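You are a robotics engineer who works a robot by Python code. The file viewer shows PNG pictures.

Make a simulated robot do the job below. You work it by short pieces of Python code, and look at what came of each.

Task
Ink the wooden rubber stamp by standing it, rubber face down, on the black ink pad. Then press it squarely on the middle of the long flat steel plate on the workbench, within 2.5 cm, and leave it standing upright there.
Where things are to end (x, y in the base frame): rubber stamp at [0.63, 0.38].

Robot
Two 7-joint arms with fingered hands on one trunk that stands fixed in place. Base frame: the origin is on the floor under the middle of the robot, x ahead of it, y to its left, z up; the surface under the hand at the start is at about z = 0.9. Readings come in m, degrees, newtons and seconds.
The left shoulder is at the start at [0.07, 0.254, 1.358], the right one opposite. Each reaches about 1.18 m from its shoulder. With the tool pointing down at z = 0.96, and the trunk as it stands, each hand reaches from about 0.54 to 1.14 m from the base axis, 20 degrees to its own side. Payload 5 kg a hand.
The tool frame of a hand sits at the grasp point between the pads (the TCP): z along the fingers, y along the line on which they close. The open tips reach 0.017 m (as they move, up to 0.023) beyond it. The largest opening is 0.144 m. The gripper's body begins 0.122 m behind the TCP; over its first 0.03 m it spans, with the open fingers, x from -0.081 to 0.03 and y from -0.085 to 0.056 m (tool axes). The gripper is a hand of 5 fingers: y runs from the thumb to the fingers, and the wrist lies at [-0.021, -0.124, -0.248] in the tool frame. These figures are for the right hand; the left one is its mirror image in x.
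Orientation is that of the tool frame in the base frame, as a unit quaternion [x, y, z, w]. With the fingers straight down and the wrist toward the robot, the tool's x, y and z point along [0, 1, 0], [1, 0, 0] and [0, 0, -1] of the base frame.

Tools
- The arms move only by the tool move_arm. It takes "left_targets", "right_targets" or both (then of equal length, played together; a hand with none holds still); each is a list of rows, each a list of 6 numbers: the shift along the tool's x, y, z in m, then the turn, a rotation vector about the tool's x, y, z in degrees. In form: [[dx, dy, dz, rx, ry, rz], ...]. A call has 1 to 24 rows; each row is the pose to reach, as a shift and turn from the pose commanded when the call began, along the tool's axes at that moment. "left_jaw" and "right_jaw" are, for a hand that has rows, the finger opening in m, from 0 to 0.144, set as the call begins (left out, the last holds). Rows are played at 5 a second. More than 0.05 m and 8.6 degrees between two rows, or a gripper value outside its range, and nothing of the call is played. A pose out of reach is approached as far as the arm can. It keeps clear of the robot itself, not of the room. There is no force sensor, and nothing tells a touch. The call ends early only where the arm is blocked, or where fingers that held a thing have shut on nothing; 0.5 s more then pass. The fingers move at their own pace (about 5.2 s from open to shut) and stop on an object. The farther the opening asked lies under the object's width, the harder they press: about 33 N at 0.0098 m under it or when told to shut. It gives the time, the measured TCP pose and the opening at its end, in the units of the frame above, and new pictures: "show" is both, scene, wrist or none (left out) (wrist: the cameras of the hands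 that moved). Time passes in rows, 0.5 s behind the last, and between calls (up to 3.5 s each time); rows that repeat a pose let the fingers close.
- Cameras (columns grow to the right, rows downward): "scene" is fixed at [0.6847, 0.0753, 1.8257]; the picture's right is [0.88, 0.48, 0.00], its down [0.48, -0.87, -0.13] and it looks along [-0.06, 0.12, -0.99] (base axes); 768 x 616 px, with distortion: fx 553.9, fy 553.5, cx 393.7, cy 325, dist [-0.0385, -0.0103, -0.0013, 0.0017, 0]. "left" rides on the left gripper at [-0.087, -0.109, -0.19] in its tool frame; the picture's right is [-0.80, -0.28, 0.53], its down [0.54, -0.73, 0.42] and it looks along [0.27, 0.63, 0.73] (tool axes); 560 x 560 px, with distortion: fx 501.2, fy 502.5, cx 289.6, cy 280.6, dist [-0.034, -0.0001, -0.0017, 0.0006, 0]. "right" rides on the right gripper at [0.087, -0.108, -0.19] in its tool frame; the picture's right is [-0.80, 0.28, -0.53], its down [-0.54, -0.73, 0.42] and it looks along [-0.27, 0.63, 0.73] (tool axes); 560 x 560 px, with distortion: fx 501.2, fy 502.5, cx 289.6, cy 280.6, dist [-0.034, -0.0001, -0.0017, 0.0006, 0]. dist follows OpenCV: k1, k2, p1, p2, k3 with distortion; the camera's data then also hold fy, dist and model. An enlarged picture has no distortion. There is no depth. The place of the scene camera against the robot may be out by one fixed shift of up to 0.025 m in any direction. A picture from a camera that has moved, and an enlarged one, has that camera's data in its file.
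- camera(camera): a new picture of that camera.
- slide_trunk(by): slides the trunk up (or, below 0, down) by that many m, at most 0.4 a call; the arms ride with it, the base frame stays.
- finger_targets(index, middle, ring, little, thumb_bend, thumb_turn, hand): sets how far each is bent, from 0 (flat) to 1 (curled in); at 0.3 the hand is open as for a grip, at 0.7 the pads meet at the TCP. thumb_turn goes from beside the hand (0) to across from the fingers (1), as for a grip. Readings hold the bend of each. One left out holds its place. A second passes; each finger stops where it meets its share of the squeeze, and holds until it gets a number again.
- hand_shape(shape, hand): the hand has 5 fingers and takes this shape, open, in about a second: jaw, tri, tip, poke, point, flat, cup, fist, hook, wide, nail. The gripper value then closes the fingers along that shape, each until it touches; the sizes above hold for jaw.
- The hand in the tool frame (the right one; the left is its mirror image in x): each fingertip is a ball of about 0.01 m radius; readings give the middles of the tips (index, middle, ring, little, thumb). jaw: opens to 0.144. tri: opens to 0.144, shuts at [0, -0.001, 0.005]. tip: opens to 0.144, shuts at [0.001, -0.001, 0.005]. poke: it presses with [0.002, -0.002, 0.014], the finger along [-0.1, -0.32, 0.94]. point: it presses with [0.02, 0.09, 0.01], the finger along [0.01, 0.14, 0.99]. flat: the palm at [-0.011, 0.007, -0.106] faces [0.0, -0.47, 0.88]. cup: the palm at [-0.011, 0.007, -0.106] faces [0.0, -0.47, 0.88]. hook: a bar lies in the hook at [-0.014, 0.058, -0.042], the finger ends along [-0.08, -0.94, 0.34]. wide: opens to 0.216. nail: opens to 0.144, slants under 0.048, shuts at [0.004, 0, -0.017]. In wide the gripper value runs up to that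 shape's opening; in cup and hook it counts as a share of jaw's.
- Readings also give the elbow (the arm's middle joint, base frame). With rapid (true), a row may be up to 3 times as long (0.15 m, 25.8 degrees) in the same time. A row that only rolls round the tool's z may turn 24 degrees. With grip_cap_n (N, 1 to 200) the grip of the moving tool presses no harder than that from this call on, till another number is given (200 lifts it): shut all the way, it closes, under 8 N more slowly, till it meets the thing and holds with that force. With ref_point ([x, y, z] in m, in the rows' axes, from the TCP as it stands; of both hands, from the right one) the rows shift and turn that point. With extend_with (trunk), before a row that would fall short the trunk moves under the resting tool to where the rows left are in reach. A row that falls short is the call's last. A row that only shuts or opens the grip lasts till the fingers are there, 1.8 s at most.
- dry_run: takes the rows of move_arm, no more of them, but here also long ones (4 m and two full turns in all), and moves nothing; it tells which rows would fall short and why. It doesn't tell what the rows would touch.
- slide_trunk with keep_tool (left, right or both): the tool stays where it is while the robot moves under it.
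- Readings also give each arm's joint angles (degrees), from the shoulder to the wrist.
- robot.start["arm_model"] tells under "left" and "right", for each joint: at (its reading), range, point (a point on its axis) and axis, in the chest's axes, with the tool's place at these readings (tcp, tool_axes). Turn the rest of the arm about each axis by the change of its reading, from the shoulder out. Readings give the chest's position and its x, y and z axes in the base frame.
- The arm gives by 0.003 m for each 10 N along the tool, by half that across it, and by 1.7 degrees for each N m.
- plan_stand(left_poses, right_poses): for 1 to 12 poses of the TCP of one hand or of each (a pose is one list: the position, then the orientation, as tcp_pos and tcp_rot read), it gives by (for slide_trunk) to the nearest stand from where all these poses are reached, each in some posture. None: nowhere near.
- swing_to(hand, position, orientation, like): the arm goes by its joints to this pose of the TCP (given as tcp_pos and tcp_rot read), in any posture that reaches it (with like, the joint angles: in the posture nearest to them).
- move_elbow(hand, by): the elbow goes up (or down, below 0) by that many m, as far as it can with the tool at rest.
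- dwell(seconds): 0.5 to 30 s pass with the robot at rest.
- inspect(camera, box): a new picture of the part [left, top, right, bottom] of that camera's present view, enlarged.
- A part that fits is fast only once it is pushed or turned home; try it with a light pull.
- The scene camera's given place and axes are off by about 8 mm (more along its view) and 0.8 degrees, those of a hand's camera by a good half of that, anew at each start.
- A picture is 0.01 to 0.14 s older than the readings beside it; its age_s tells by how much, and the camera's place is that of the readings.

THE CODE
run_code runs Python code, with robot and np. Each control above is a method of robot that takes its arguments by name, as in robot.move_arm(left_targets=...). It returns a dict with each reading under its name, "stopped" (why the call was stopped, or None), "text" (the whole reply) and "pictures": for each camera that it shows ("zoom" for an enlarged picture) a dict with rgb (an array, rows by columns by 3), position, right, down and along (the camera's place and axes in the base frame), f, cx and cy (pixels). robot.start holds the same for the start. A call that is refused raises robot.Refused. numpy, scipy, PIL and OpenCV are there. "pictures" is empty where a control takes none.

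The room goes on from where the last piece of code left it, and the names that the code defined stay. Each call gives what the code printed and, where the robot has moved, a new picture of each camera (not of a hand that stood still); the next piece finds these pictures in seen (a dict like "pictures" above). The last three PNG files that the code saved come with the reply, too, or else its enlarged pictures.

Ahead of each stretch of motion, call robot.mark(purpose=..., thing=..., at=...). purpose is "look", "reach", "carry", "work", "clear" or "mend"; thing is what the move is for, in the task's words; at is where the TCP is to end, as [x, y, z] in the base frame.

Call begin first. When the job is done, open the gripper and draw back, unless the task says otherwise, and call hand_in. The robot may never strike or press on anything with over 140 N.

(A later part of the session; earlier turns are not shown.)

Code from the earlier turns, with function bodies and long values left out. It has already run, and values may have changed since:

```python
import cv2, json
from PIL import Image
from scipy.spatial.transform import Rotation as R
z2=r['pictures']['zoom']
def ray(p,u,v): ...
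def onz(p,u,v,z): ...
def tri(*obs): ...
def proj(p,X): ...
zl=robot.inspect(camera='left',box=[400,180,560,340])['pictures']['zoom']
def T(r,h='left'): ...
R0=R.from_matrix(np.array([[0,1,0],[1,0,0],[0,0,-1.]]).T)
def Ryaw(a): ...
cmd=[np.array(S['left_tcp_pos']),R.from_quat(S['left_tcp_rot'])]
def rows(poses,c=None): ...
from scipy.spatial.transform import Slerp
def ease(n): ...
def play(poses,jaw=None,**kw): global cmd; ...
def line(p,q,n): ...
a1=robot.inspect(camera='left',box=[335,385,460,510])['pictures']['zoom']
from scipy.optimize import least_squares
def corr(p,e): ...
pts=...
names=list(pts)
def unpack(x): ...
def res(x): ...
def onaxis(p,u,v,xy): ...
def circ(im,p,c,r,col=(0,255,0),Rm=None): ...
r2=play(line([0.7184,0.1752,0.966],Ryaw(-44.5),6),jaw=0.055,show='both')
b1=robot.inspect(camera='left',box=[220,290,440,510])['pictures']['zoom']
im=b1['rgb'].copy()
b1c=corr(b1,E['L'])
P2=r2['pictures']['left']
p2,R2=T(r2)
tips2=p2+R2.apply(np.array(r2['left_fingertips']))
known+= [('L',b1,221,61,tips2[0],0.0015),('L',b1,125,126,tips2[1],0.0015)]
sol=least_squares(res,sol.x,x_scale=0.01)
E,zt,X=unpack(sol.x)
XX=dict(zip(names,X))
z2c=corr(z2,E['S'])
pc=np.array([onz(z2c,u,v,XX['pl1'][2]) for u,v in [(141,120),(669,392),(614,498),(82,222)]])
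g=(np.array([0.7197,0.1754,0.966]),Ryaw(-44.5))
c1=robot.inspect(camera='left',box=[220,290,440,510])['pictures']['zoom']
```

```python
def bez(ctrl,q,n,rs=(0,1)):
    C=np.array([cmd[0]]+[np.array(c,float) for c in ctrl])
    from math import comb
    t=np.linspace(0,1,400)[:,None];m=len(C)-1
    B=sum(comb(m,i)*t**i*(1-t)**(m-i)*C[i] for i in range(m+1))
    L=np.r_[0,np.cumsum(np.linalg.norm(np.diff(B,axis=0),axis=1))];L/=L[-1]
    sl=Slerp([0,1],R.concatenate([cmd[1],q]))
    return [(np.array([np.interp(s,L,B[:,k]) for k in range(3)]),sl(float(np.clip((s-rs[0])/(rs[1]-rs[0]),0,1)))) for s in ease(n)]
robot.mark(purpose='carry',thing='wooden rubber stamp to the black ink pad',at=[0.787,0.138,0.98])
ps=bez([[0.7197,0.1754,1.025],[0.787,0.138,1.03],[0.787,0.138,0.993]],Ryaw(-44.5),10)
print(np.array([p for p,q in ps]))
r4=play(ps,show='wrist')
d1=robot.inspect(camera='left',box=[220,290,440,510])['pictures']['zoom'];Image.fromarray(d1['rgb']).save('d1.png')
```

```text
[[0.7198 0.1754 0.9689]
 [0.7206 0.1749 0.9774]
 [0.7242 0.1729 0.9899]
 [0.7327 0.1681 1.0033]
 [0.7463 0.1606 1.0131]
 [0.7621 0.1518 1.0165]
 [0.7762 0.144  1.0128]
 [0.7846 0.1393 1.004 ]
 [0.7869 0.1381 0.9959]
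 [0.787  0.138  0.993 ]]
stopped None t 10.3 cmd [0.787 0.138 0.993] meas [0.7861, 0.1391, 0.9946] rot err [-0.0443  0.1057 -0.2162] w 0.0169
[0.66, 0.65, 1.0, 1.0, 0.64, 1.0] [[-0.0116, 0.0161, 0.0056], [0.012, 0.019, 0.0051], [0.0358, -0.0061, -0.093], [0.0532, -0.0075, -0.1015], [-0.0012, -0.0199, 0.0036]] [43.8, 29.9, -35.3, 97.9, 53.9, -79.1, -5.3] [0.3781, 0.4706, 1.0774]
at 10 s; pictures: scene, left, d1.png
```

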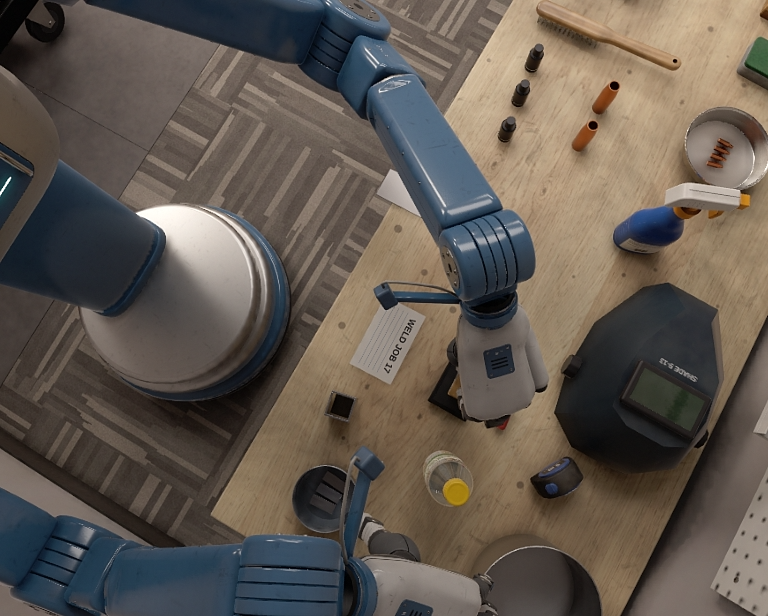

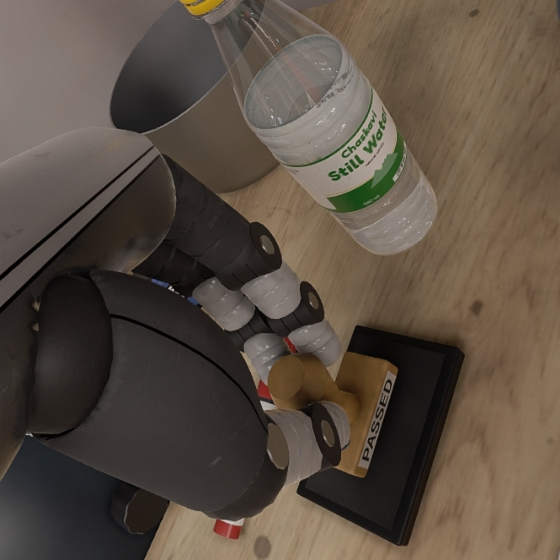

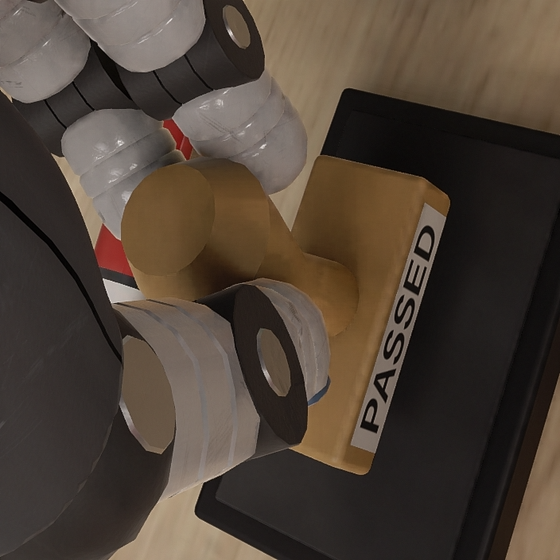

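```python
def labelcorners(p,approx,show=None):
    # refine quadrilateral by colour edge (label is grey, wood is orange)
    im=p['rgb'].astype(float);f=cv2.GaussianBlur(im[...,2]/(im[...,0]+5),(0,0),0.7)
    from scipy.ndimage import map_coordinates
    A=np.array(approx,float);c=A.mean(0);lines=[]
    for i in range(4):
        a,b=A[i],A[(i+1)%4];d=(b-a)/np.linalg.norm(b-a);n=np.array([d[1],-d[0]])
        if np.dot(n,(a+b)/2-c)<0:n=-n
        Q=[]
        for t in np.linspace(0.15,0.85,25):
            s=np.arange(-4,4.01,0.1);xy=(a+(b-a)*t)[None]+s[:,None]*n
            v=map_coordinates(f,[xy[:,1],xy[:,0]],order=3);Q.append(xy[np.argmin(np.gradient(v))])
        vx,vy,x0,y0=cv2.fitLine(np.array(Q,np.float32),cv2.DIST_L1,0,0.01,0.01).ravel();lines.append(np.cross([x0,y0,1],[x0+vx*100,y0+vy*100,1]))
    out=[]
    for i in range(4):
        h=np.cross(lines[i-1],lines[i]);out.append(h[:2]/h[2])
    return np.array(out)
Lb=labelcorners(b1,[(428,209),(447,222),(373,454),(354,445)]);La=labelcorners(a1,[(450,136),(474,150),(374,491),(350,484)])
Ld=labelcorners(d1,[(424,203),(445,217),(372,453),(351,445)]);Lc=labelcorners(c1,[(434,211),(454,224),(377,457),(357,450)])
print(La,Lb,Lc,Ld)
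def onx(p,u,v,x):
    o,d=ray(p,u,v);return o+d*(x-o[0])/d[0]
a1c=corr(a1,E['L']);b1c=corr(b1,E['L'])
Ma=np.array([onx(a1c,*uv,0.7053) for uv in La]);Mb=np.array([onx(b1c,*uv,0.7053) for uv in Lb]);print(Ma,Mb)
O=np.array([XX['top'][0],XX['top'][1],zt])
M=Mb.copy();M[3]=Ma[3]+(Mb-Ma)[:3].mean(0)
model=np.vstack([M,onz(b1c,177,229,XX['top'][2]),onz(b1c,320,156,XX['b1'][2])])-O
def fitstamp(p,uv,guess,Rg=R.identity(),idx=None):
    pc=corr(p,E['L']);m=model if idx is None else model[idx]
    f=lambda x:(proj(pc,x[:3]+(R.from_rotvec(x[3:])*Rg).apply(m))-np.array(uv)).ravel()
    s=least_squares(f,np.r_[guess,0,0,0],x_scale=[.001]*3+[.02]*3)
    print('foot',s.x[:3],'rot',np.degrees(s.x[3:]),'rms',np.sqrt(np.mean(s.fun**2)));return s.x
fitstamp(c1,list(Lc)+[(180,237),(326,158)],O)
xs=fitstamp(d1,list(Ld)+[(168,219),(317,154)],[0.787,0.138,0.93])
P4=r4['pictures']['left']
d2=robot.inspect(camera='left',box=[270,310,510,550])['pictures']['zoom'];im=np.clip(255*(d2['rgb']/255.)**0.6,0,255).astype('uint8')
for n in ('ink1','ink2','ink3'):cv2.circle(im,tuple(map(int,proj(corr(d2,E['L']),XX[n])[0])),3,(255,0,0),1)
Image.fromarray(im).save('d2.png')
```

```text
[[450.0277 134.2089]
 [474.3275 150.4678]
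 [375.7724 491.1001]
 [347.9224 482.9776]] [[432.9607 212.2644]
 [447.4768 222.3737]
 [372.0403 452.9889]
 [346.6982 447.1011]] [[433.6052 210.624 ]
 [454.528  224.2239]
 [378.3172 457.5685]
 [354.3258 451.0619]] [[424.2993 201.598 ]
 [446.4203 217.2936]
 [374.8643 453.1269]
 [349.4655 444.3742]]
[[0.7053 0.1508 0.9157]
 [0.7053 0.1508 0.9043]
 [0.7053 0.2015 0.9039]
 [0.7053 0.2014 0.9153]] [[0.7053 0.1508 0.911 ]
 [0.7053 0.1508 0.9029]
 [0.7053 0.2015 0.9026]
 [0.7053 0.2019 0.9144]]
foot [0.7191 0.1774 0.9018] rot [-0.6233 -0.1016 -0.1343] rms 1.963014567882818
foot [0.7859 0.1395 0.9334] rot [0.8264 1.3297 1.9162] rms 2.195078693586103
at 10 s; pictures: d2.png
```

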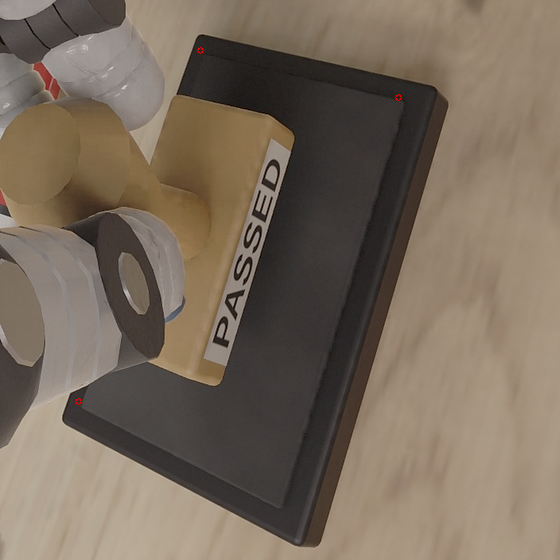

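```python
pts['ink1'][1].append(('L',d2,204,55));pts['ink2'][1].append(('L',d2,403,102));pts['ink3'][1].append(('L',d2,83,406))
pts['k6'][1].append(('L',P4,476,308));pts['k1'][1].append(('L',P4,262,547))
sol=least_squares(res,sol.x,x_scale=0.01)
E,zt,X=unpack(sol.x);print(sol.cost,zt)
for c in E:print(c,E[c][:3],np.degrees(E[c][3:]))
XX=dict(zip(names,X))
for n in names[10:]:print(n,XX[n])
a1c=corr(a1,E['L']);b1c=corr(b1,E['L'])
xl=(XX['b2'][0]+XX['b3'][0])/2-0.0003
La=[(450,135),(474,150),(374,491),(350,484)];Lb=[(427,209),(447,222),(372,454),(351,446)]
Ma=np.array([onx(a1c,*uv,xl) for uv in La]);Mb=np.array([onx(b1c,*uv,xl) for uv in Lb]);print(Ma,Mb)
O=np.array([XX['top'][0],XX['top'][1],zt])
M=Mb.copy();M[3]=Ma[3]+(Mb-Ma)[:3].mean(0)
model=np.vstack([M,onz(b1c,177,229,XX['top'][2]),onz(b1c,320,156,XX['b1'][2])])-O
fitstamp(c1,[(433.6,211),(454.5,224),(377.5,457.5),(356,450),(180,237),(326,158)],O)
xs=fitstamp(d1,[(424,202.5),(445.7,217),(372.5,453),(351,445),(168,219),(317,154)],[0.787,0.138,0.93])
```

```text
15.762122989182501 0.9033269325406333
S [0.0136 0.0172 0.0117] [-0.4158 -0.4793 -0.7654]
L [-0.0056 -0.0017  0.0021] [-0.8591  0.0678  0.3493]
R [ 0.001  -0.0014  0.0004] [0.1406 0.1239 0.0648]
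pl1 [0.752  0.403  0.9039]
pl2 [0.7532 0.3516 0.9052]
ink1 [0.8137 0.0916 0.918 ]
ink2 [0.7568 0.0911 0.9177]
ink3 [0.8136 0.1884 0.9168]
top [0.7182 0.1764 0.9777]
b1 [0.7314 0.147  0.9193]
b2 [0.7043 0.1465 0.9196]
b3 [0.7041 0.2054 0.9204]
[[0.7039 0.1511 0.9183]
 [0.7039 0.151  0.9072]
 [0.7039 0.2014 0.9072]
 [0.7039 0.2014 0.9171]] [[0.7039 0.1514 0.9168]
 [0.7039 0.1511 0.9058]
 [0.7039 0.2015 0.9051]
 [0.7039 0.2013 0.9154]]
foot [0.7181 0.1772 0.9028] rot [-0.7501  0.2115 -0.6722] rms 0.5023781808986877
foot [0.7848 0.1395 0.9348] rot [0.798  1.4291 1.2723] rms 0.3982938483396712
at 10 s; pictures: none, as the robot has not moved
```

```python
robot.mark(purpose='work',thing='ink the rubber stamp on the black ink pad',at=[0.7865,0.1385,0.974])
qc=R.from_rotvec([-0.8,-1.4,0],degrees=True)*Ryaw(-44.5)
ps=line([0.7865,0.1385,0.9735],qc,5);ps+=[ps[-1]]*2
r5=play(ps,show='wrist')
e1=robot.inspect(camera='left',box=[220,290,440,510])['pictures']['zoom'];Image.fromarray(e1['rgb']).save('e1.png')
```

```text
stopped None t 11.8 cmd [0.7865 0.1385 0.9735] meas [0.7849, 0.1389, 0.9752] rot err [-0.0052  0.0658 -0.2167] w 0.0169
[0.67, 0.66, 1.0, 1.0, 0.65, 1.0] [[-0.012, 0.0156, 0.0061], [0.0121, 0.0183, 0.0048], [0.0358, -0.0061, -0.093], [0.0532, -0.0075, -0.1015], [-0.0015, -0.0192, 0.0031]] [41.5, 30.3, -35.1, 98.3, 52.9, -76.0, -6.2] [0.3675, 0.473, 1.0677]
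at 12 s; pictures: scene, left, e1.png
```

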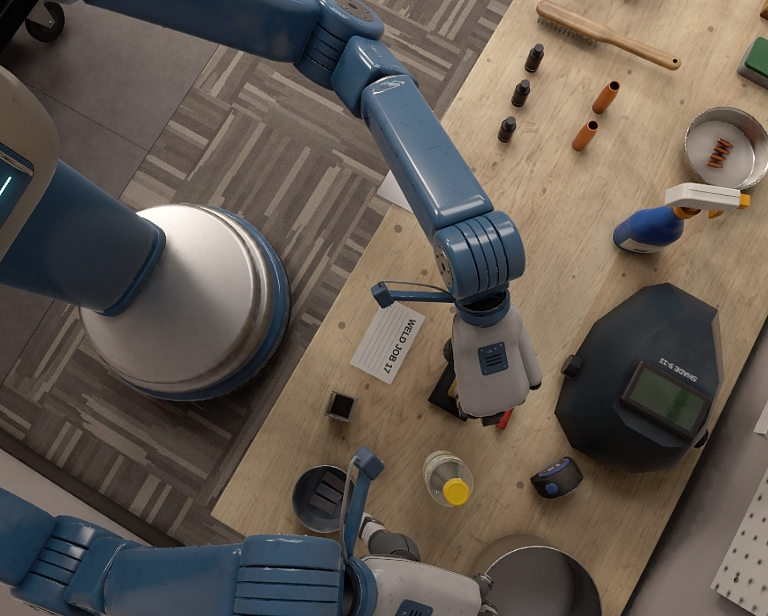

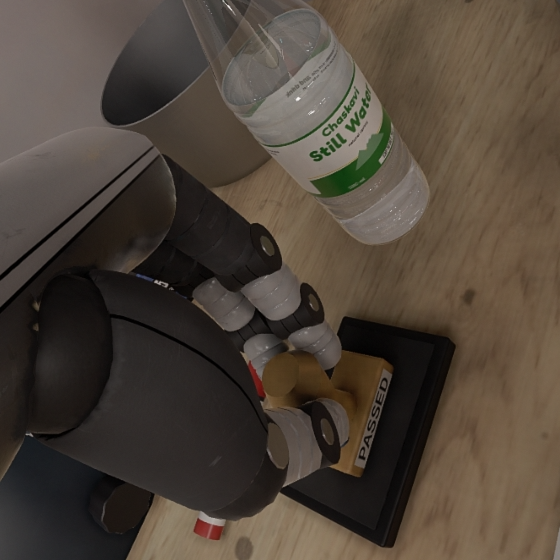

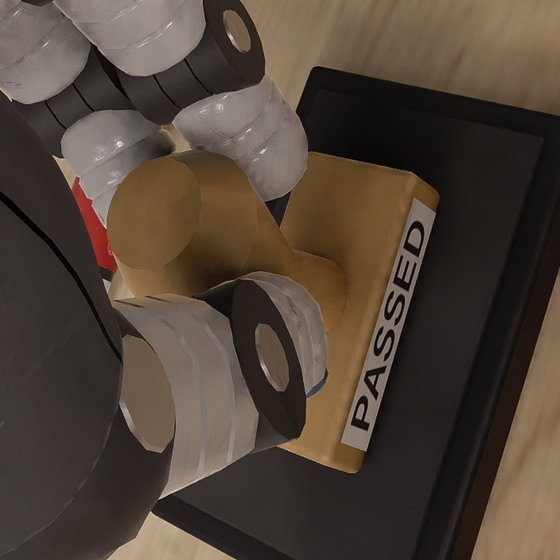

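```python
xs=fitstamp(e1,[(414,197.5),(435.5,213),(364,451),(341.5,443),(154,214),(307,152)],[0.787,0.138,0.92])
print(T(r5)[0])
```

```text
foot [0.7862 0.1392 0.9184] rot [0.179  0.3813 1.8486] rms 0.6880870013614547
[0.7849 0.1389 0.9752]
at 12 s; pictures: none, as the robot has not moved
```

```python
robot.mark(purpose='work',thing='stand the rubber stamp on the black ink pad',at=[0.787,0.139,0.983])
hold=(cmd[0].copy(),cmd[1])
ps=[hold]*2+line([0.7882,0.1383,0.9825],Ryaw(-44.5),3)
r6=play(ps,jaw=0.042,show='wrist')
f1=robot.inspect(camera='left',box=[220,290,440,510])['pictures']['zoom'];Image.fromarray(f1['rgb']).save('f1.png')
```

```text
stopped None t 14.3 cmd [0.7882 0.1383 0.9825] meas [0.7872, 0.1395, 0.984] rot err [-0.1057 -0.0443 -0.2162] w 0.043
[0.58, 0.58, 0.95, 0.96, 0.58, 1.0] [[-0.0119, 0.0311, 0.0061], [0.0121, 0.0303, 0.0049], [0.0353, -0.0098, -0.0788], [0.0506, -0.0123, -0.0879], [-0.0005, -0.0319, 0.0034]] [43.1, 29.8, -35.4, 97.5, 53.5, -78.0, -5.9] [0.3744, 0.4675, 1.0753]
at 14 s; pictures: scene, left, f1.png
```

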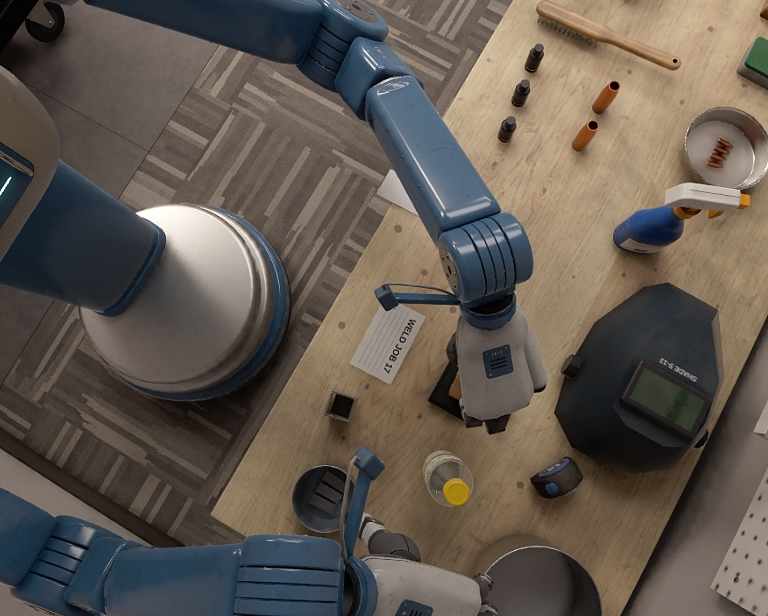

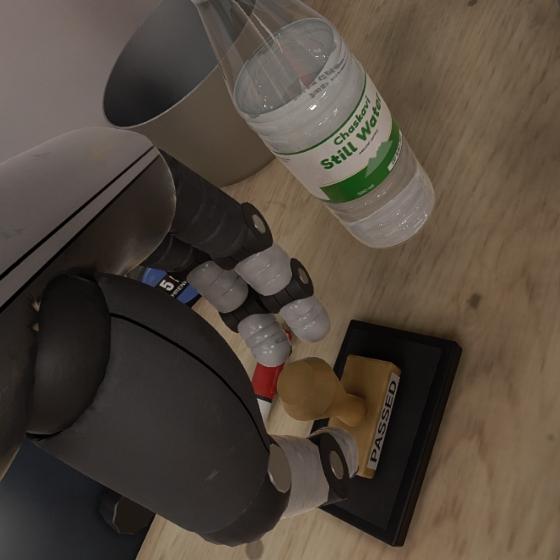

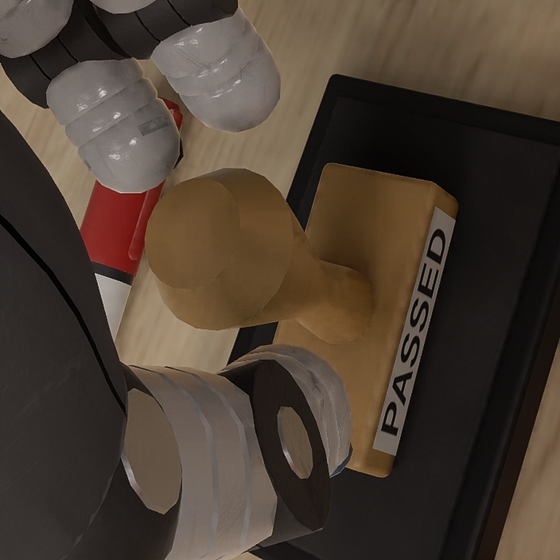

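```python
xs=fitstamp(f1,[(435.5,207),(456,220),(395,456),(373.5,448),(192,234),(325,163)],[0.787,0.138,0.92])
p6,R6=T(r6);print(R6.inv().apply(xs[:3]+R.from_rotvec(xs[3:]).apply(model[4])-p6))
robot.mark(purpose='reach',thing='wooden rubber stamp on the ink pad',at=[0.787,0.139,0.983])
g=(np.array([0.7876,0.1383,0.982]),Ryaw(-44.5))
r7=play([g]*4,jaw=0.0,grip_cap_n=18,show='wrist')
g1=robot.inspect(camera='left',box=[220,290,440,510])['pictures']['zoom'];Image.fromarray(g1['rgb']).save('g1.png')
```

```text
foot [0.7857 0.1395 0.918 ] rot [0.0405 0.5477 3.6213] rms 0.46828119021863446
[-0.0007 -0.0009 -0.0084]
stopped None t 16.8 cmd [0.7876 0.1383 0.982 ] meas [0.7864, 0.1379, 0.9836] rot err [-0.0614 -0.15   -0.2162] w 0.0171
[0.69, 0.7, 1.0, 1.0, 0.65, 1.0] [[-0.0126, 0.0143, 0.0044], [0.0133, 0.0113, 0.0035], [0.0343, -0.0077, -0.0918], [0.0517, -0.0083, -0.0987], [-0.001, -0.0139, 0.0027]] [43.0, 29.9, -35.4, 97.6, 53.4, -77.9, -5.8] [0.3731, 0.4666, 1.0727]
at 17 s; pictures: scene, left, g1.png
```

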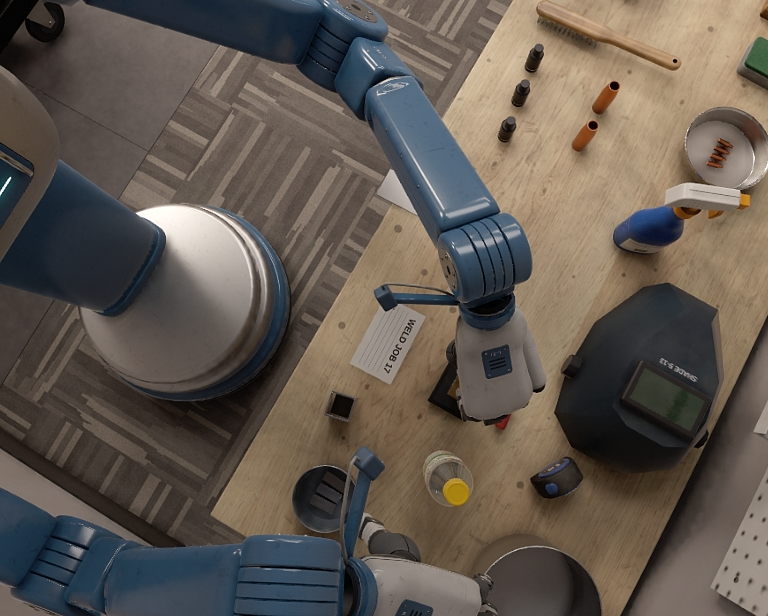

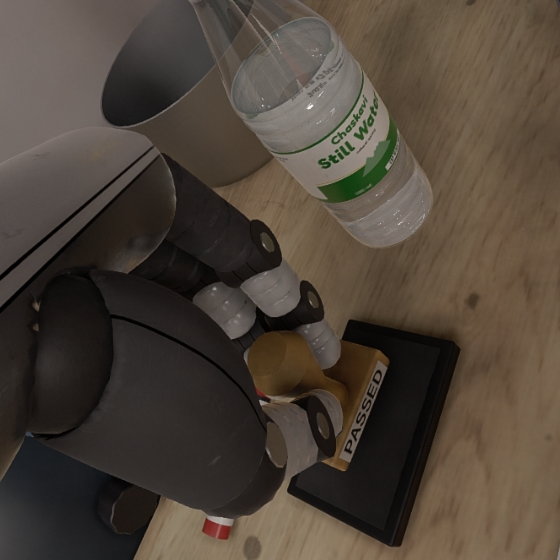

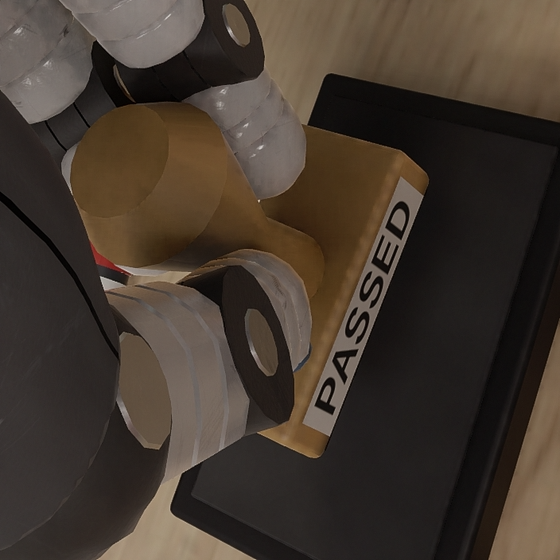

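```python
g2=robot.inspect(camera='left',box=[220,290,440,510]);print(g2['text']);g2=g2['pictures']['zoom'];Image.fromarray(g2['rgb']).save('g2.png')
xs=fitstamp(g1,[(401,176),(423,194),(329.5,436),(303,423.5),(119,161)],[0.787,0.138,0.93],idx=[0,1,2,3,4])
p7,R7=T(r7);print('foot in tool',R7.inv().apply(xs[:3]-p7))
def overlay(p,x,Rg=R.identity(),name='o.png'):
    pc=corr(p,E['L']);im=p['rgb'].copy();Rm=R.from_rotvec(x[3:])*Rg
    H=model[4][2]
    for dz,rr in [(0,0.01),(-0.009,0.015),(-0.058,0.008)]:circ(im,pc,x[:3]+Rm.apply([0,0,H+dz]),rr,Rm=Rm)
    for z in (0.0165,0.002):
        c=np.array([[-.0138,-.0297,z],[.0138,-.0297,z],[.0138,.0297,z],[-.0138,.0297,z]])
        cv2.polylines(im,[np.round(proj(pc,x[:3]+Rm.apply(c))).astype(np.int32)],True,(255,0,0),1)
    Image.fromarray(im).save(name)
overlay(g1,xs)
```

```text
2.52 times; it has an f, cx and cy of its own
foot [0.7854 0.1374 0.9414] rot [ 3.6842  1.6572 -1.7931] rms 0.4296977925735854
foot in tool [-0.0011 -0.0005  0.0422]
at 17 s; pictures: g2.png, o.png
```

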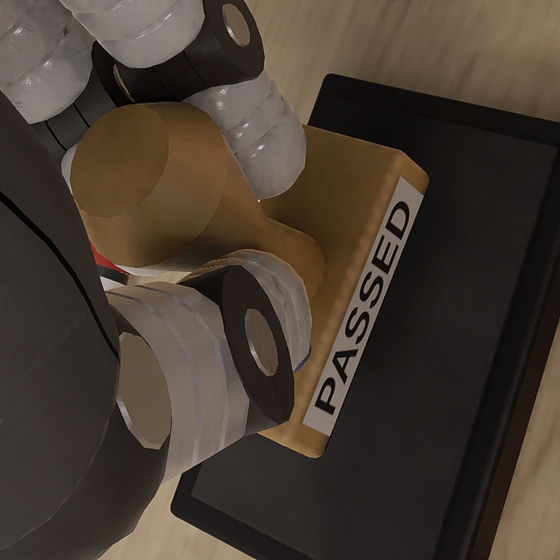

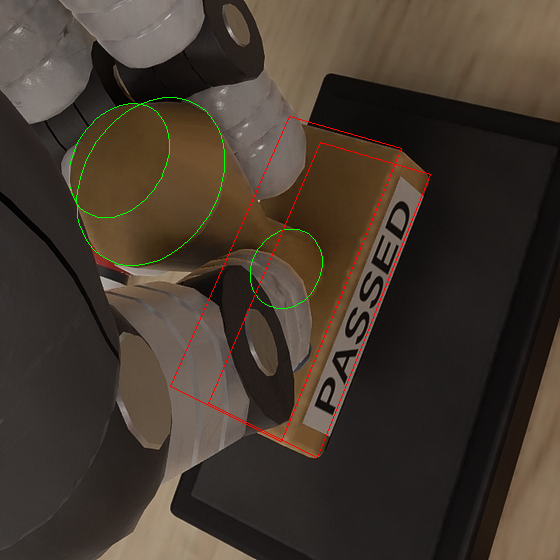

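```python
def handfor(xs,r,foot,Rg=R.identity(),yaw=91.3):
    p,Rh=T(r);Rs=R.from_rotvec(xs[3:])*Rg
    D=R.from_euler('z',yaw,degrees=True)*Rs.inv()
    return np.array(foot)+D.apply(p-xs[:3]),D*Rh
pt,qt=handfor(xs,r7,[0.629,0.377,0.926]);print(pt,(qt*R0.inv()).as_rotvec(degrees=True))
ps=bez([[0.775,0.155,1.03],pt+[0.01,-0.015,0.07],pt],qt,18)
print(max(np.degrees((a[1].inv()*b[1]).magnitude()) for a,b in zip(ps,ps[1:])))
dr=robot.dry_run(left_targets=rows(ps+[(pt-[0,0,0.035],qt)]));print(dr['text'])
if dr['text'].startswith('every row is in reach'):
    robot.mark(purpose='carry',thing='inked rubber stamp to the middle of the steel plate',at=[float(pt[0]),float(pt[1]),0.947])
    r8=play(ps,show='both')
    h1=robot.inspect(camera='left',box=[220,290,440,510])['pictures']['zoom'];Image.fromarray(h1['rgb']).save('h1.png')
```

```text
[0.6258 0.3767 0.9681] [ 0.2829 -4.2738 48.3599]
8.070588570163709
every row is in reach
left fingertips at the last pose, as now bent (base frame): [[0.644, 0.38, 0.93], [0.623, 0.395, 0.932], [0.588, 0.391, 1.024], [0.574, 0.402, 1.031], [0.617, 0.366, 0.931]]
stopped None t 20.8 cmd [0.6258 0.3767 0.9681] meas [0.6245, 0.3765, 0.9699] rot err [-0.1413  0.0406 -0.0077] w 0.003
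[0.7, 0.71, 1.0, 1.0, 0.68, 1.0] [[-0.013, 0.0083, 0.0051], [0.0119, 0.0072, 0.0047], [0.0343, -0.006, -0.0928], [0.0523, -0.0085, -0.1002], [0.0003, -0.0117, 0.0031]] [17.0, 38.8, -20.6, 127.8, 4.9, -112.8, 71.7] [0.2117, 0.5368, 1.013]
at 21 s; pictures: scene, left, h1.png
```

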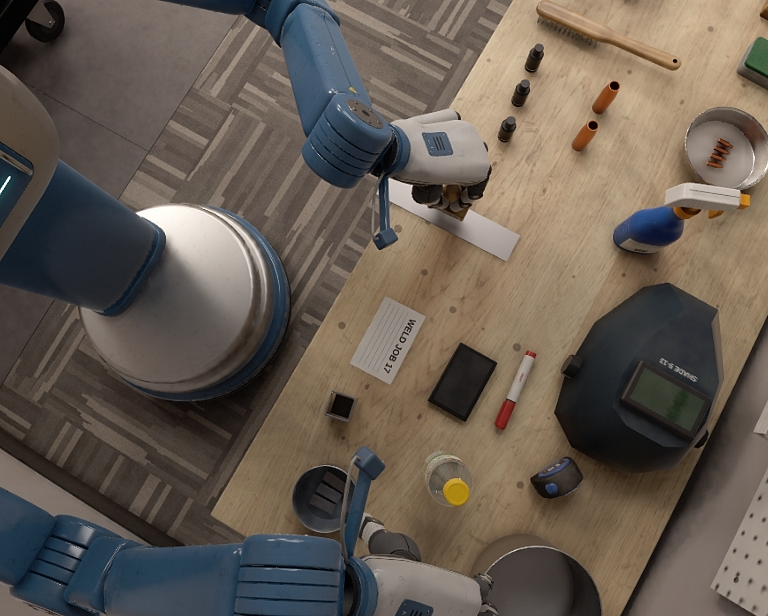

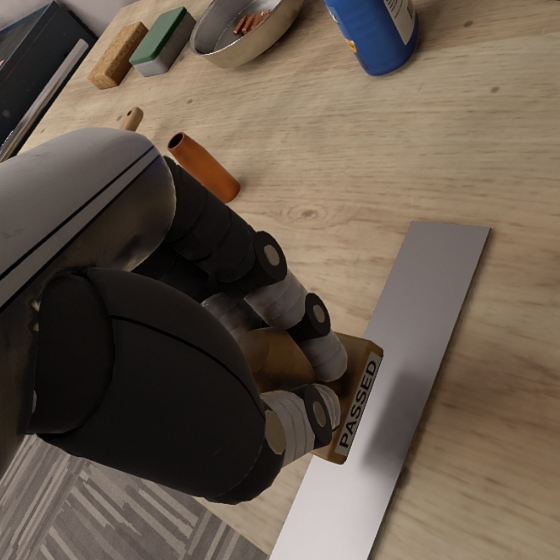

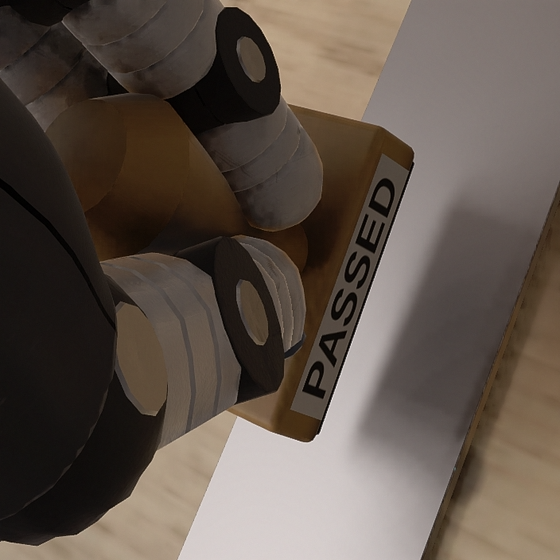

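```python
h2=robot.inspect(camera='left',box=[225,305,395,475])['pictures']['zoom'];Image.fromarray(np.clip(255*(h2['rgb']/255.)**0.55,0,255).astype('uint8')).save('h2.png')
h3=robot.inspect(camera='scene',box=[395,150,505,250])['pictures']['zoom'];Image.fromarray(h3['rgb']).save('h3.png')
Rg=R.from_euler('z',91.3,degrees=True)
x8=fitstamp(h1,[(382,153.5),(408,170),(319.5,420),(290.5,409),(82,155)],[0.629,0.377,0.93],Rg,idx=[0,1,2,3,4])
overlay(h1,x8,Rg)
```

```text
foot [0.6281 0.3766 0.9333] rot [-1.3998 -3.0598  0.4004] rms 0.38337875773465024
at 21 s; pictures: h2.png, h3.png, o.png
```

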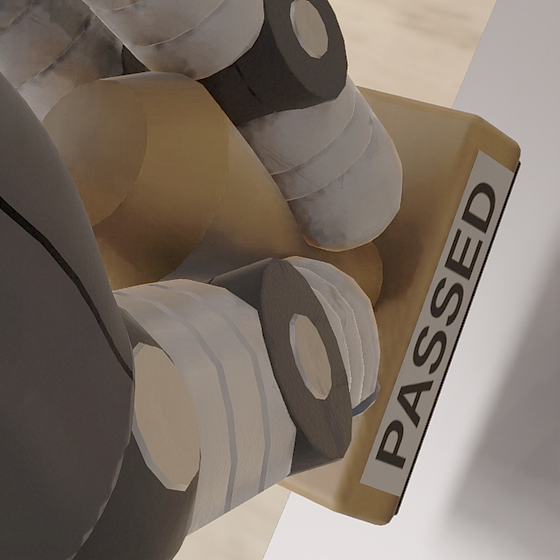

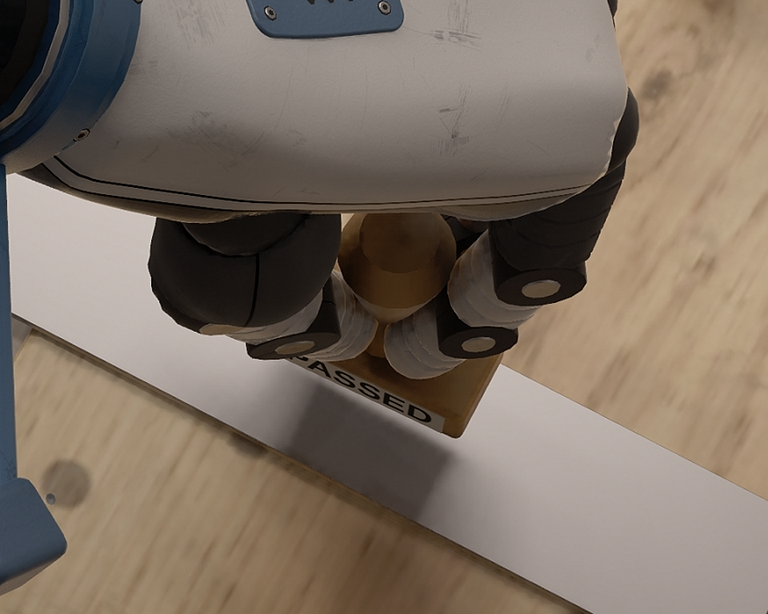

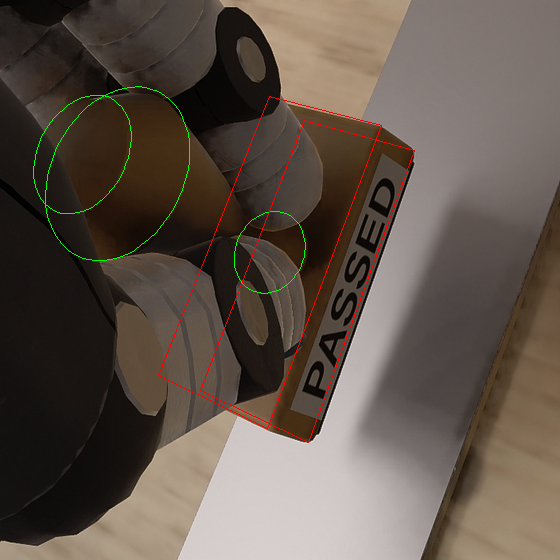

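```python
x8=fitstamp(h1,[(382,153.5),(408,170),(319.5,420),(290.5,409),(77.5,156)],[0.629,0.377,0.93],Rg,idx=[0,1,2,3,4])
P8=r8['pictures']['left']
h4=robot.inspect(camera='left',box=[390,190,510,310])['pictures']['zoom'];Image.fromarray(h4['rgb']).save('h4.png')
P8c=corr(P8,E['L']);h1c=corr(h1,E['L']);z2c=corr(z2,E['S']);zlc=corr(zl,E['L'])
print(tri((P8c,411,221),(z2c,669,392),(zlc,58,206)),tri((P8c,490,227),(z2c,614,498),(zlc,206,102)))
for z in (0.903,0.906,0.909):
    print(z,onz(P8c,411,221,z),onz(P8c,490,227,z),onz(h1c,412,0,z),onz(h1c,179,559,z),onz(h1c,559,180,z),onz(h1c,420,559,z))
    print(np.array([onz(z2c,u,v,z) for u,v in [(141,120),(669,392),(614,498),(82,222)]]).mean(0))
Rm=R.from_rotvec(x8[3:])*Rg
print(proj(corr(h3,E['S']),x8[:3]+Rm.apply(model)))
```

```text
foot [0.6282 0.3765 0.9331] rot [-2.253  -3.4231  0.1591] rms 0.29803611336840463
(array([0.7525, 0.4028, 0.9033]), [0.0008923307136733957, 0.0006876775314885665, 0.00023937046427342844]) (array([0.7537, 0.3512, 0.9044]), [0.00104921676024434, 0.0009482803273984477, 0.0001762159268428137])
0.903 [0.7533 0.4023 0.903 ] [0.7549 0.3508 0.903 ] [0.7024 0.4007 0.903 ] [0.5636 0.3971 0.903 ] [0.6694 0.3489 0.903 ] [0.5882 0.3469 0.903 ]
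[0.6282 0.3752 0.903 ]
0.906 [0.7515 0.4003 0.906 ] [0.7531 0.3495 0.906 ] [0.7012 0.3987 0.906 ] [0.5641 0.3952 0.906 ] [0.6686 0.3476 0.906 ] [0.5883 0.3456 0.906 ]
[0.6284 0.3742 0.906 ]
0.909 [0.7497 0.3984 0.909 ] [0.7514 0.3481 0.909 ] [0.7    0.3968 0.909 ] [0.5646 0.3933 0.909 ] [0.6678 0.3462 0.909 ] [0.5885 0.3443 0.909 ]
[0.6287 0.3732 0.909 ]
[[445.1885 423.3994]
 [442.7307 439.2628]
 [274.8839 358.5453]
 [276.0253 343.2439]
 [398.824  238.9832]
 [507.4693 340.4707]]
at 21 s; pictures: h4.png
```

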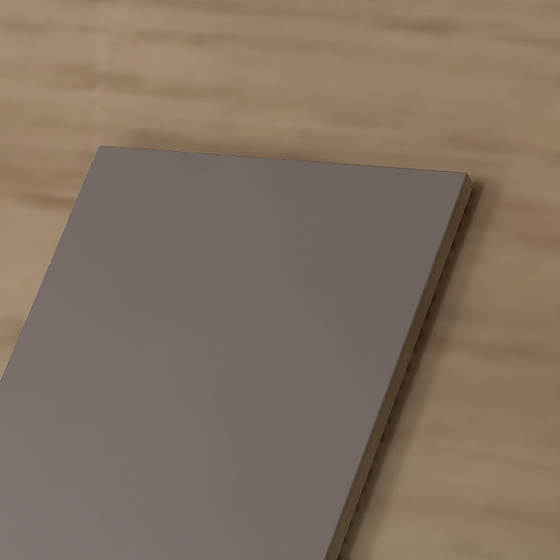

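```python
pt,qt=handfor(x8,r8,[0.6285,0.3752,0.9025],Rg)
off=cmd[0]-T(r8)[0];pt=pt+off*[0.7,0.7,1];print(pt,(qt*R0.inv()).as_rotvec(degrees=True))
sl=Slerp([0,1],R.concatenate([cmd[1],qt]))
ps=[]
for s in [0.1,0.35,0.62,0.8,0.92,1.0]:
    k=min(1,s/0.7);p=cmd[0]+(pt-cmd[0])*[k,k,s];ps.append((p,sl(k)))
dr=robot.dry_run(left_targets=rows(ps+[(pt-[0,0,0.008],qt),(pt+[0,0,0.13],qt)]));print(dr['text'])
if dr['text'].startswith('every row is in reach'):
    robot.mark(purpose='work',thing='press the rubber stamp on the middle of the steel plate',at=[float(v) for v in pt])
    r9=play(ps,show='both')
    i1=robot.inspect(camera='left',box=[220,290,440,510])['pictures']['zoom'];Image.fromarray(np.clip(255*(i1['rgb']/255.)**0.6,0,255).astype('uint8')).save('i1.png')
    i3=robot.inspect(camera='scene',box=[395,150,505,250])['pictures']['zoom'];Image.fromarray(i3['rgb']).save('i3.png')
```

```text
[0.628  0.3739 0.9376] [ 3.7202 -1.9082 48.0728]
every row is in reach
left fingertips at the last pose, as now bent (base frame): [[0.642, 0.372, 1.063], [0.623, 0.388, 1.064], [0.596, 0.387, 1.162], [0.582, 0.396, 1.17], [0.619, 0.366, 1.065]]
stopped None t 22.1 cmd [0.628  0.3739 0.9376] meas [0.6279, 0.3753, 0.9422] rot err [-0.3023 -0.2373  0.0612] w 0.001
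[0.7, 0.71, 1.0, 1.0, 0.69, 1.0] [[-0.013, 0.0083, 0.0051], [0.0118, 0.0059, 0.0052], [0.0343, -0.006, -0.0928], [0.0523, -0.0085, -0.1002], [0.0002, -0.0104, 0.0032]] [17.9, 38.2, -24.0, 124.4, 3.5, -113.0, 71.3] [0.2157, 0.5318, 1.0122]
at 22 s; pictures: scene, left, i1.png, i3.png
```

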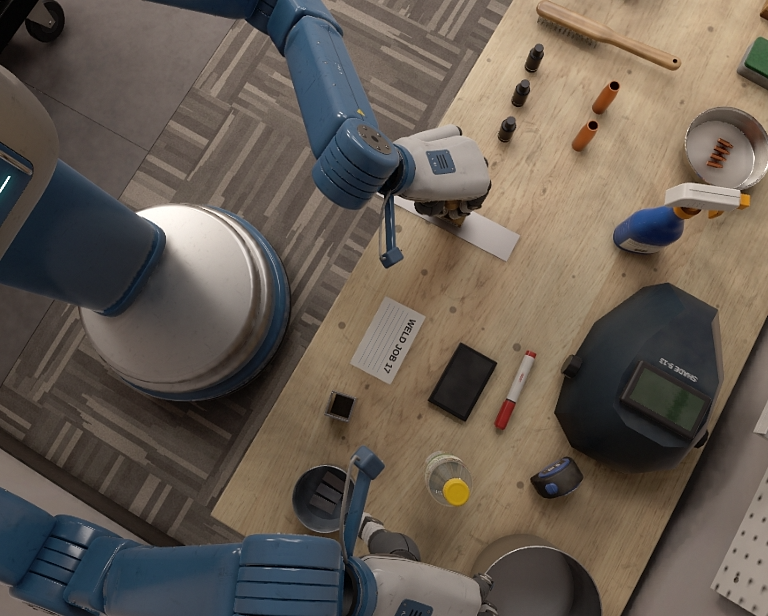

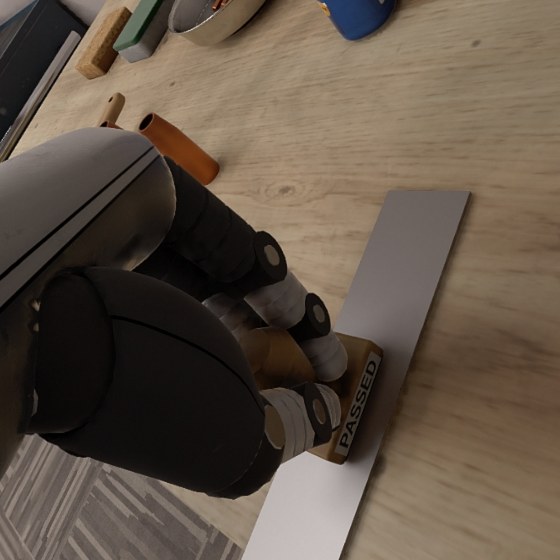

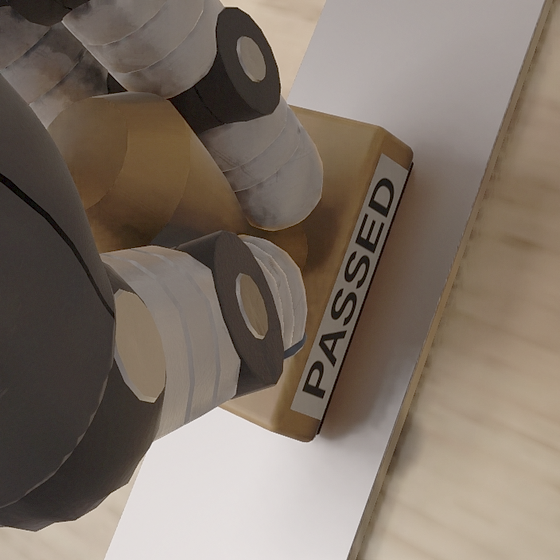

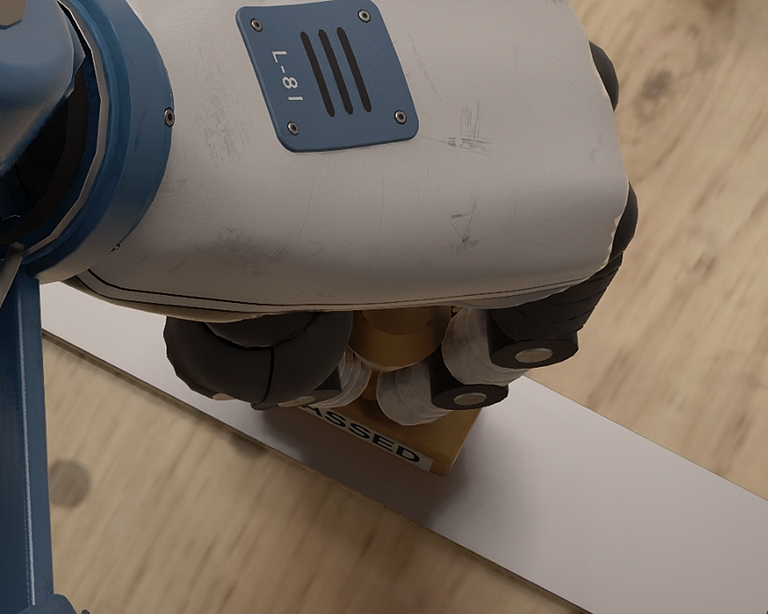

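```python
pp=cmd[0]-[0,0,0.0025]
robot.mark(purpose='work',thing='press the rubber stamp on the middle of the steel plate',at=[float(v) for v in pp])
r10=play(line(pp,cmd[1],3),show='wrist')
j1=robot.inspect(camera='left',box=[220,290,440,510])['pictures']['zoom'];Image.fromarray(np.clip(255*(j1['rgb']/255.)**0.6,0,255).astype('uint8')).save('j1.png')
```

```text
stopped None t 22.9 cmd [0.628  0.3739 0.9351] meas [0.629, 0.3742, 0.9411] rot err [-0.2363 -0.3851  0.0561] w 0.002
[0.71, 0.71, 1.0, 1.0, 0.69, 1.0] [[-0.0121, 0.0079, 0.0056], [0.0128, 0.0058, 0.0041], [0.0343, -0.006, -0.0928], [0.0523, -0.0085, -0.1002], [0.0002, -0.0104, 0.0032]] [17.8, 38.2, -23.9, 124.4, 3.5, -112.7, 71.4] [0.215, 0.5294, 1.0074]
at 23 s; pictures: scene, j1.png
```

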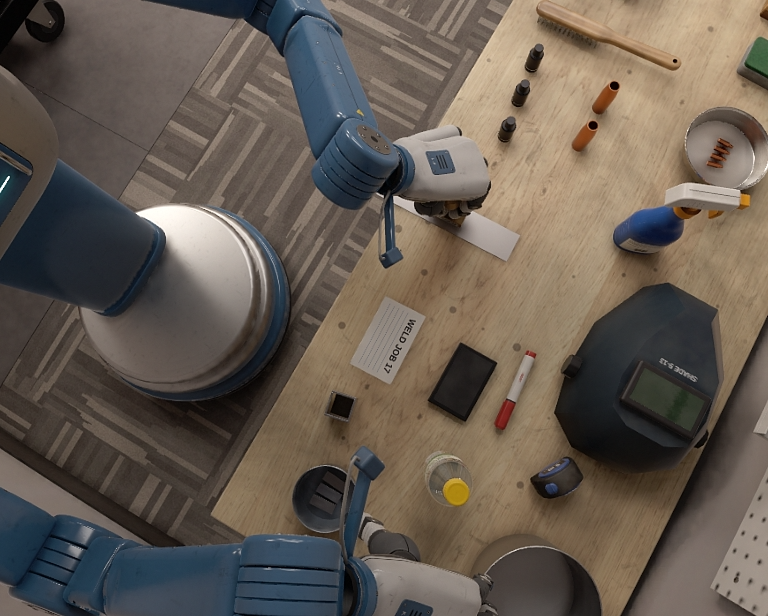

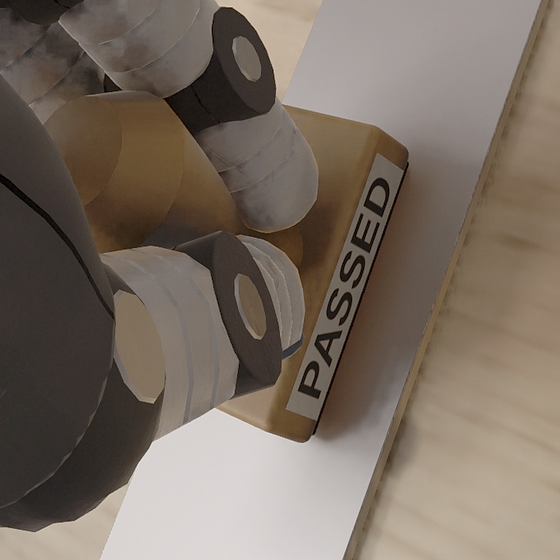

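```python
robot.mark(purpose='clear',thing='rubber stamp on the steel plate',at=[0.60,0.40,1.12])
ps=line([0.628,0.3742,0.9405],cmd[1],2);ps+=[ps[-1]]
r11=play(ps,jaw=0.075,show='wrist')
k1=robot.inspect(camera='left',box=[200,270,460,530])['pictures']['zoom'];Image.fromarray(np.clip(255*(k1['rgb']/255.)**0.6,0,255).astype('uint8')).save('k1.png')
```

```text
stopped None t 24.0 cmd [0.628  0.3742 0.9405] meas [0.6269, 0.3737, 0.9415] rot err [-0.2602 -0.1343  0.1721] w 0.0179
[0.66, 0.66, 1.0, 1.0, 0.64, 1.0] [[-0.0123, 0.0166, 0.0043], [0.0135, 0.0181, 0.005], [0.0345, -0.0082, -0.0897], [0.0517, -0.0099, -0.0977], [0.0008, -0.021, 0.0038]] [17.9, 38.1, -23.8, 124.5, 3.6, -113.1, 71.2] [0.215, 0.5294, 1.0074]
at 24 s; pictures: scene, left, k1.png
```

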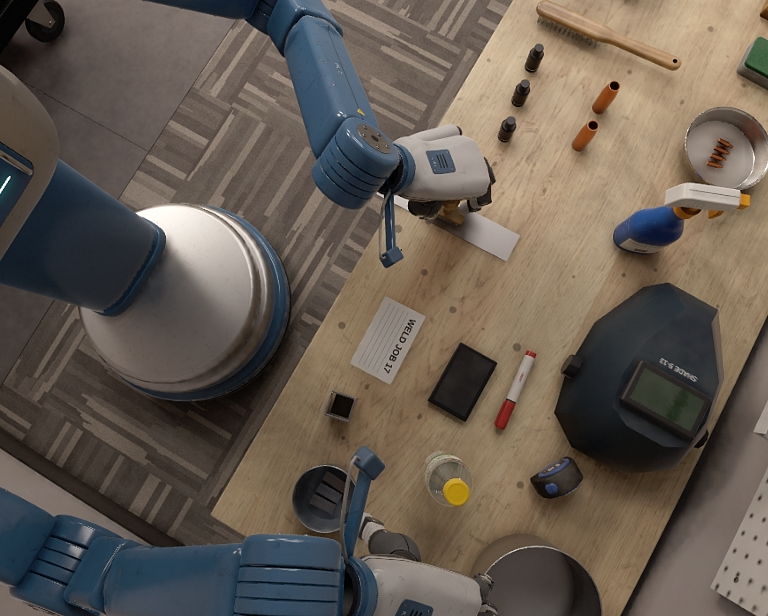

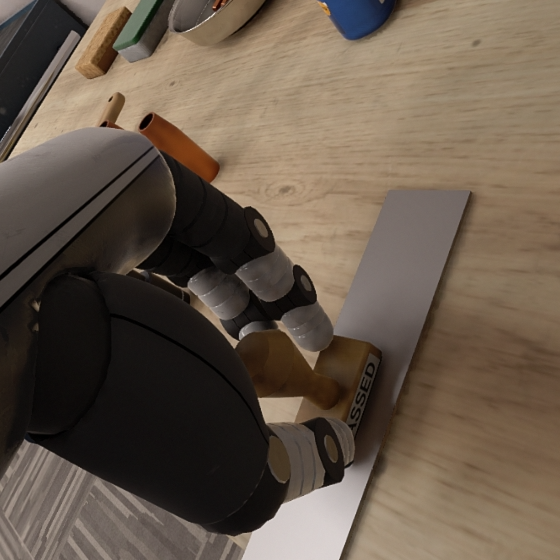

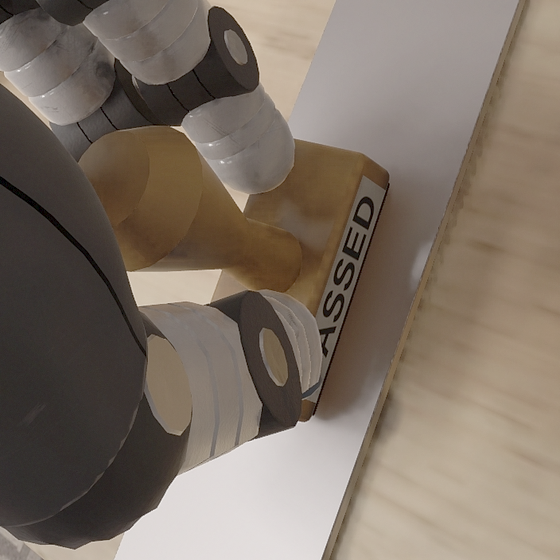

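```python
c=robot.camera(camera='left');print(c['text']);Image.fromarray(c['pictures']['left']['rgb']).save('c.png')
```

```text
taken
at 25 s; pictures: c.png
```

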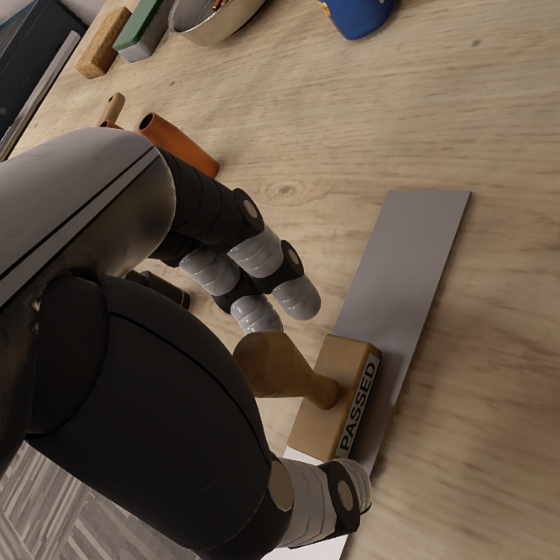

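```python
robot.mark(purpose='clear',thing='rubber stamp on the steel plate',at=[0.60,0.42,1.11])
ps=bez([[0.628,0.3742,1.05],[0.628,0.3742,1.07],[0.60,0.42,1.11]],Ryaw(30),10,rs=(0.35,1))
dr=robot.dry_run(left_targets=rows(ps));print(dr['text'])
if dr['text'].startswith('every row is in reach'):
    r12=play(ps,show='both')
    m1=robot.inspect(camera='scene',box=[360,140,540,290])['pictures']['zoom'];Image.fromarray(m1['rgb']).save('m1.png')
    m2=robot.inspect(camera='scene',box=[400,305,510,425])['pictures']['zoom'];Image.fromarray(m2['rgb']).save('m2.png')
```

```text
every row is in reach
left fingertips at the last pose, as now bent (base frame): [[0.646, 0.434, 1.106], [0.633, 0.455, 1.106], [0.573, 0.446, 1.19], [0.562, 0.46, 1.199], [0.556, 0.396, 1.107]]
stopped None t 27.5 cmd [0.6  0.42 1.11] meas [0.6002, 0.4194, 1.1109] rot err [-0.2137 -0.1411 -0.1006] w 0.075
[0.49, 0.49, 0.95, 0.96, 0.49, 1.0] [[-0.012, 0.0481, 0.0046], [0.0133, 0.0485, 0.0052], [0.0347, -0.0097, -0.0793], [0.0519, -0.0116, -0.088], [0.0004, -0.0494, 0.004]] [36.4, 69.7, -28.7, 133.5, 46.6, -100.1, 74.4] [0.2013, 0.69, 1.2339]
at 28 s; pictures: scene, left, m1.png, m2.png
```

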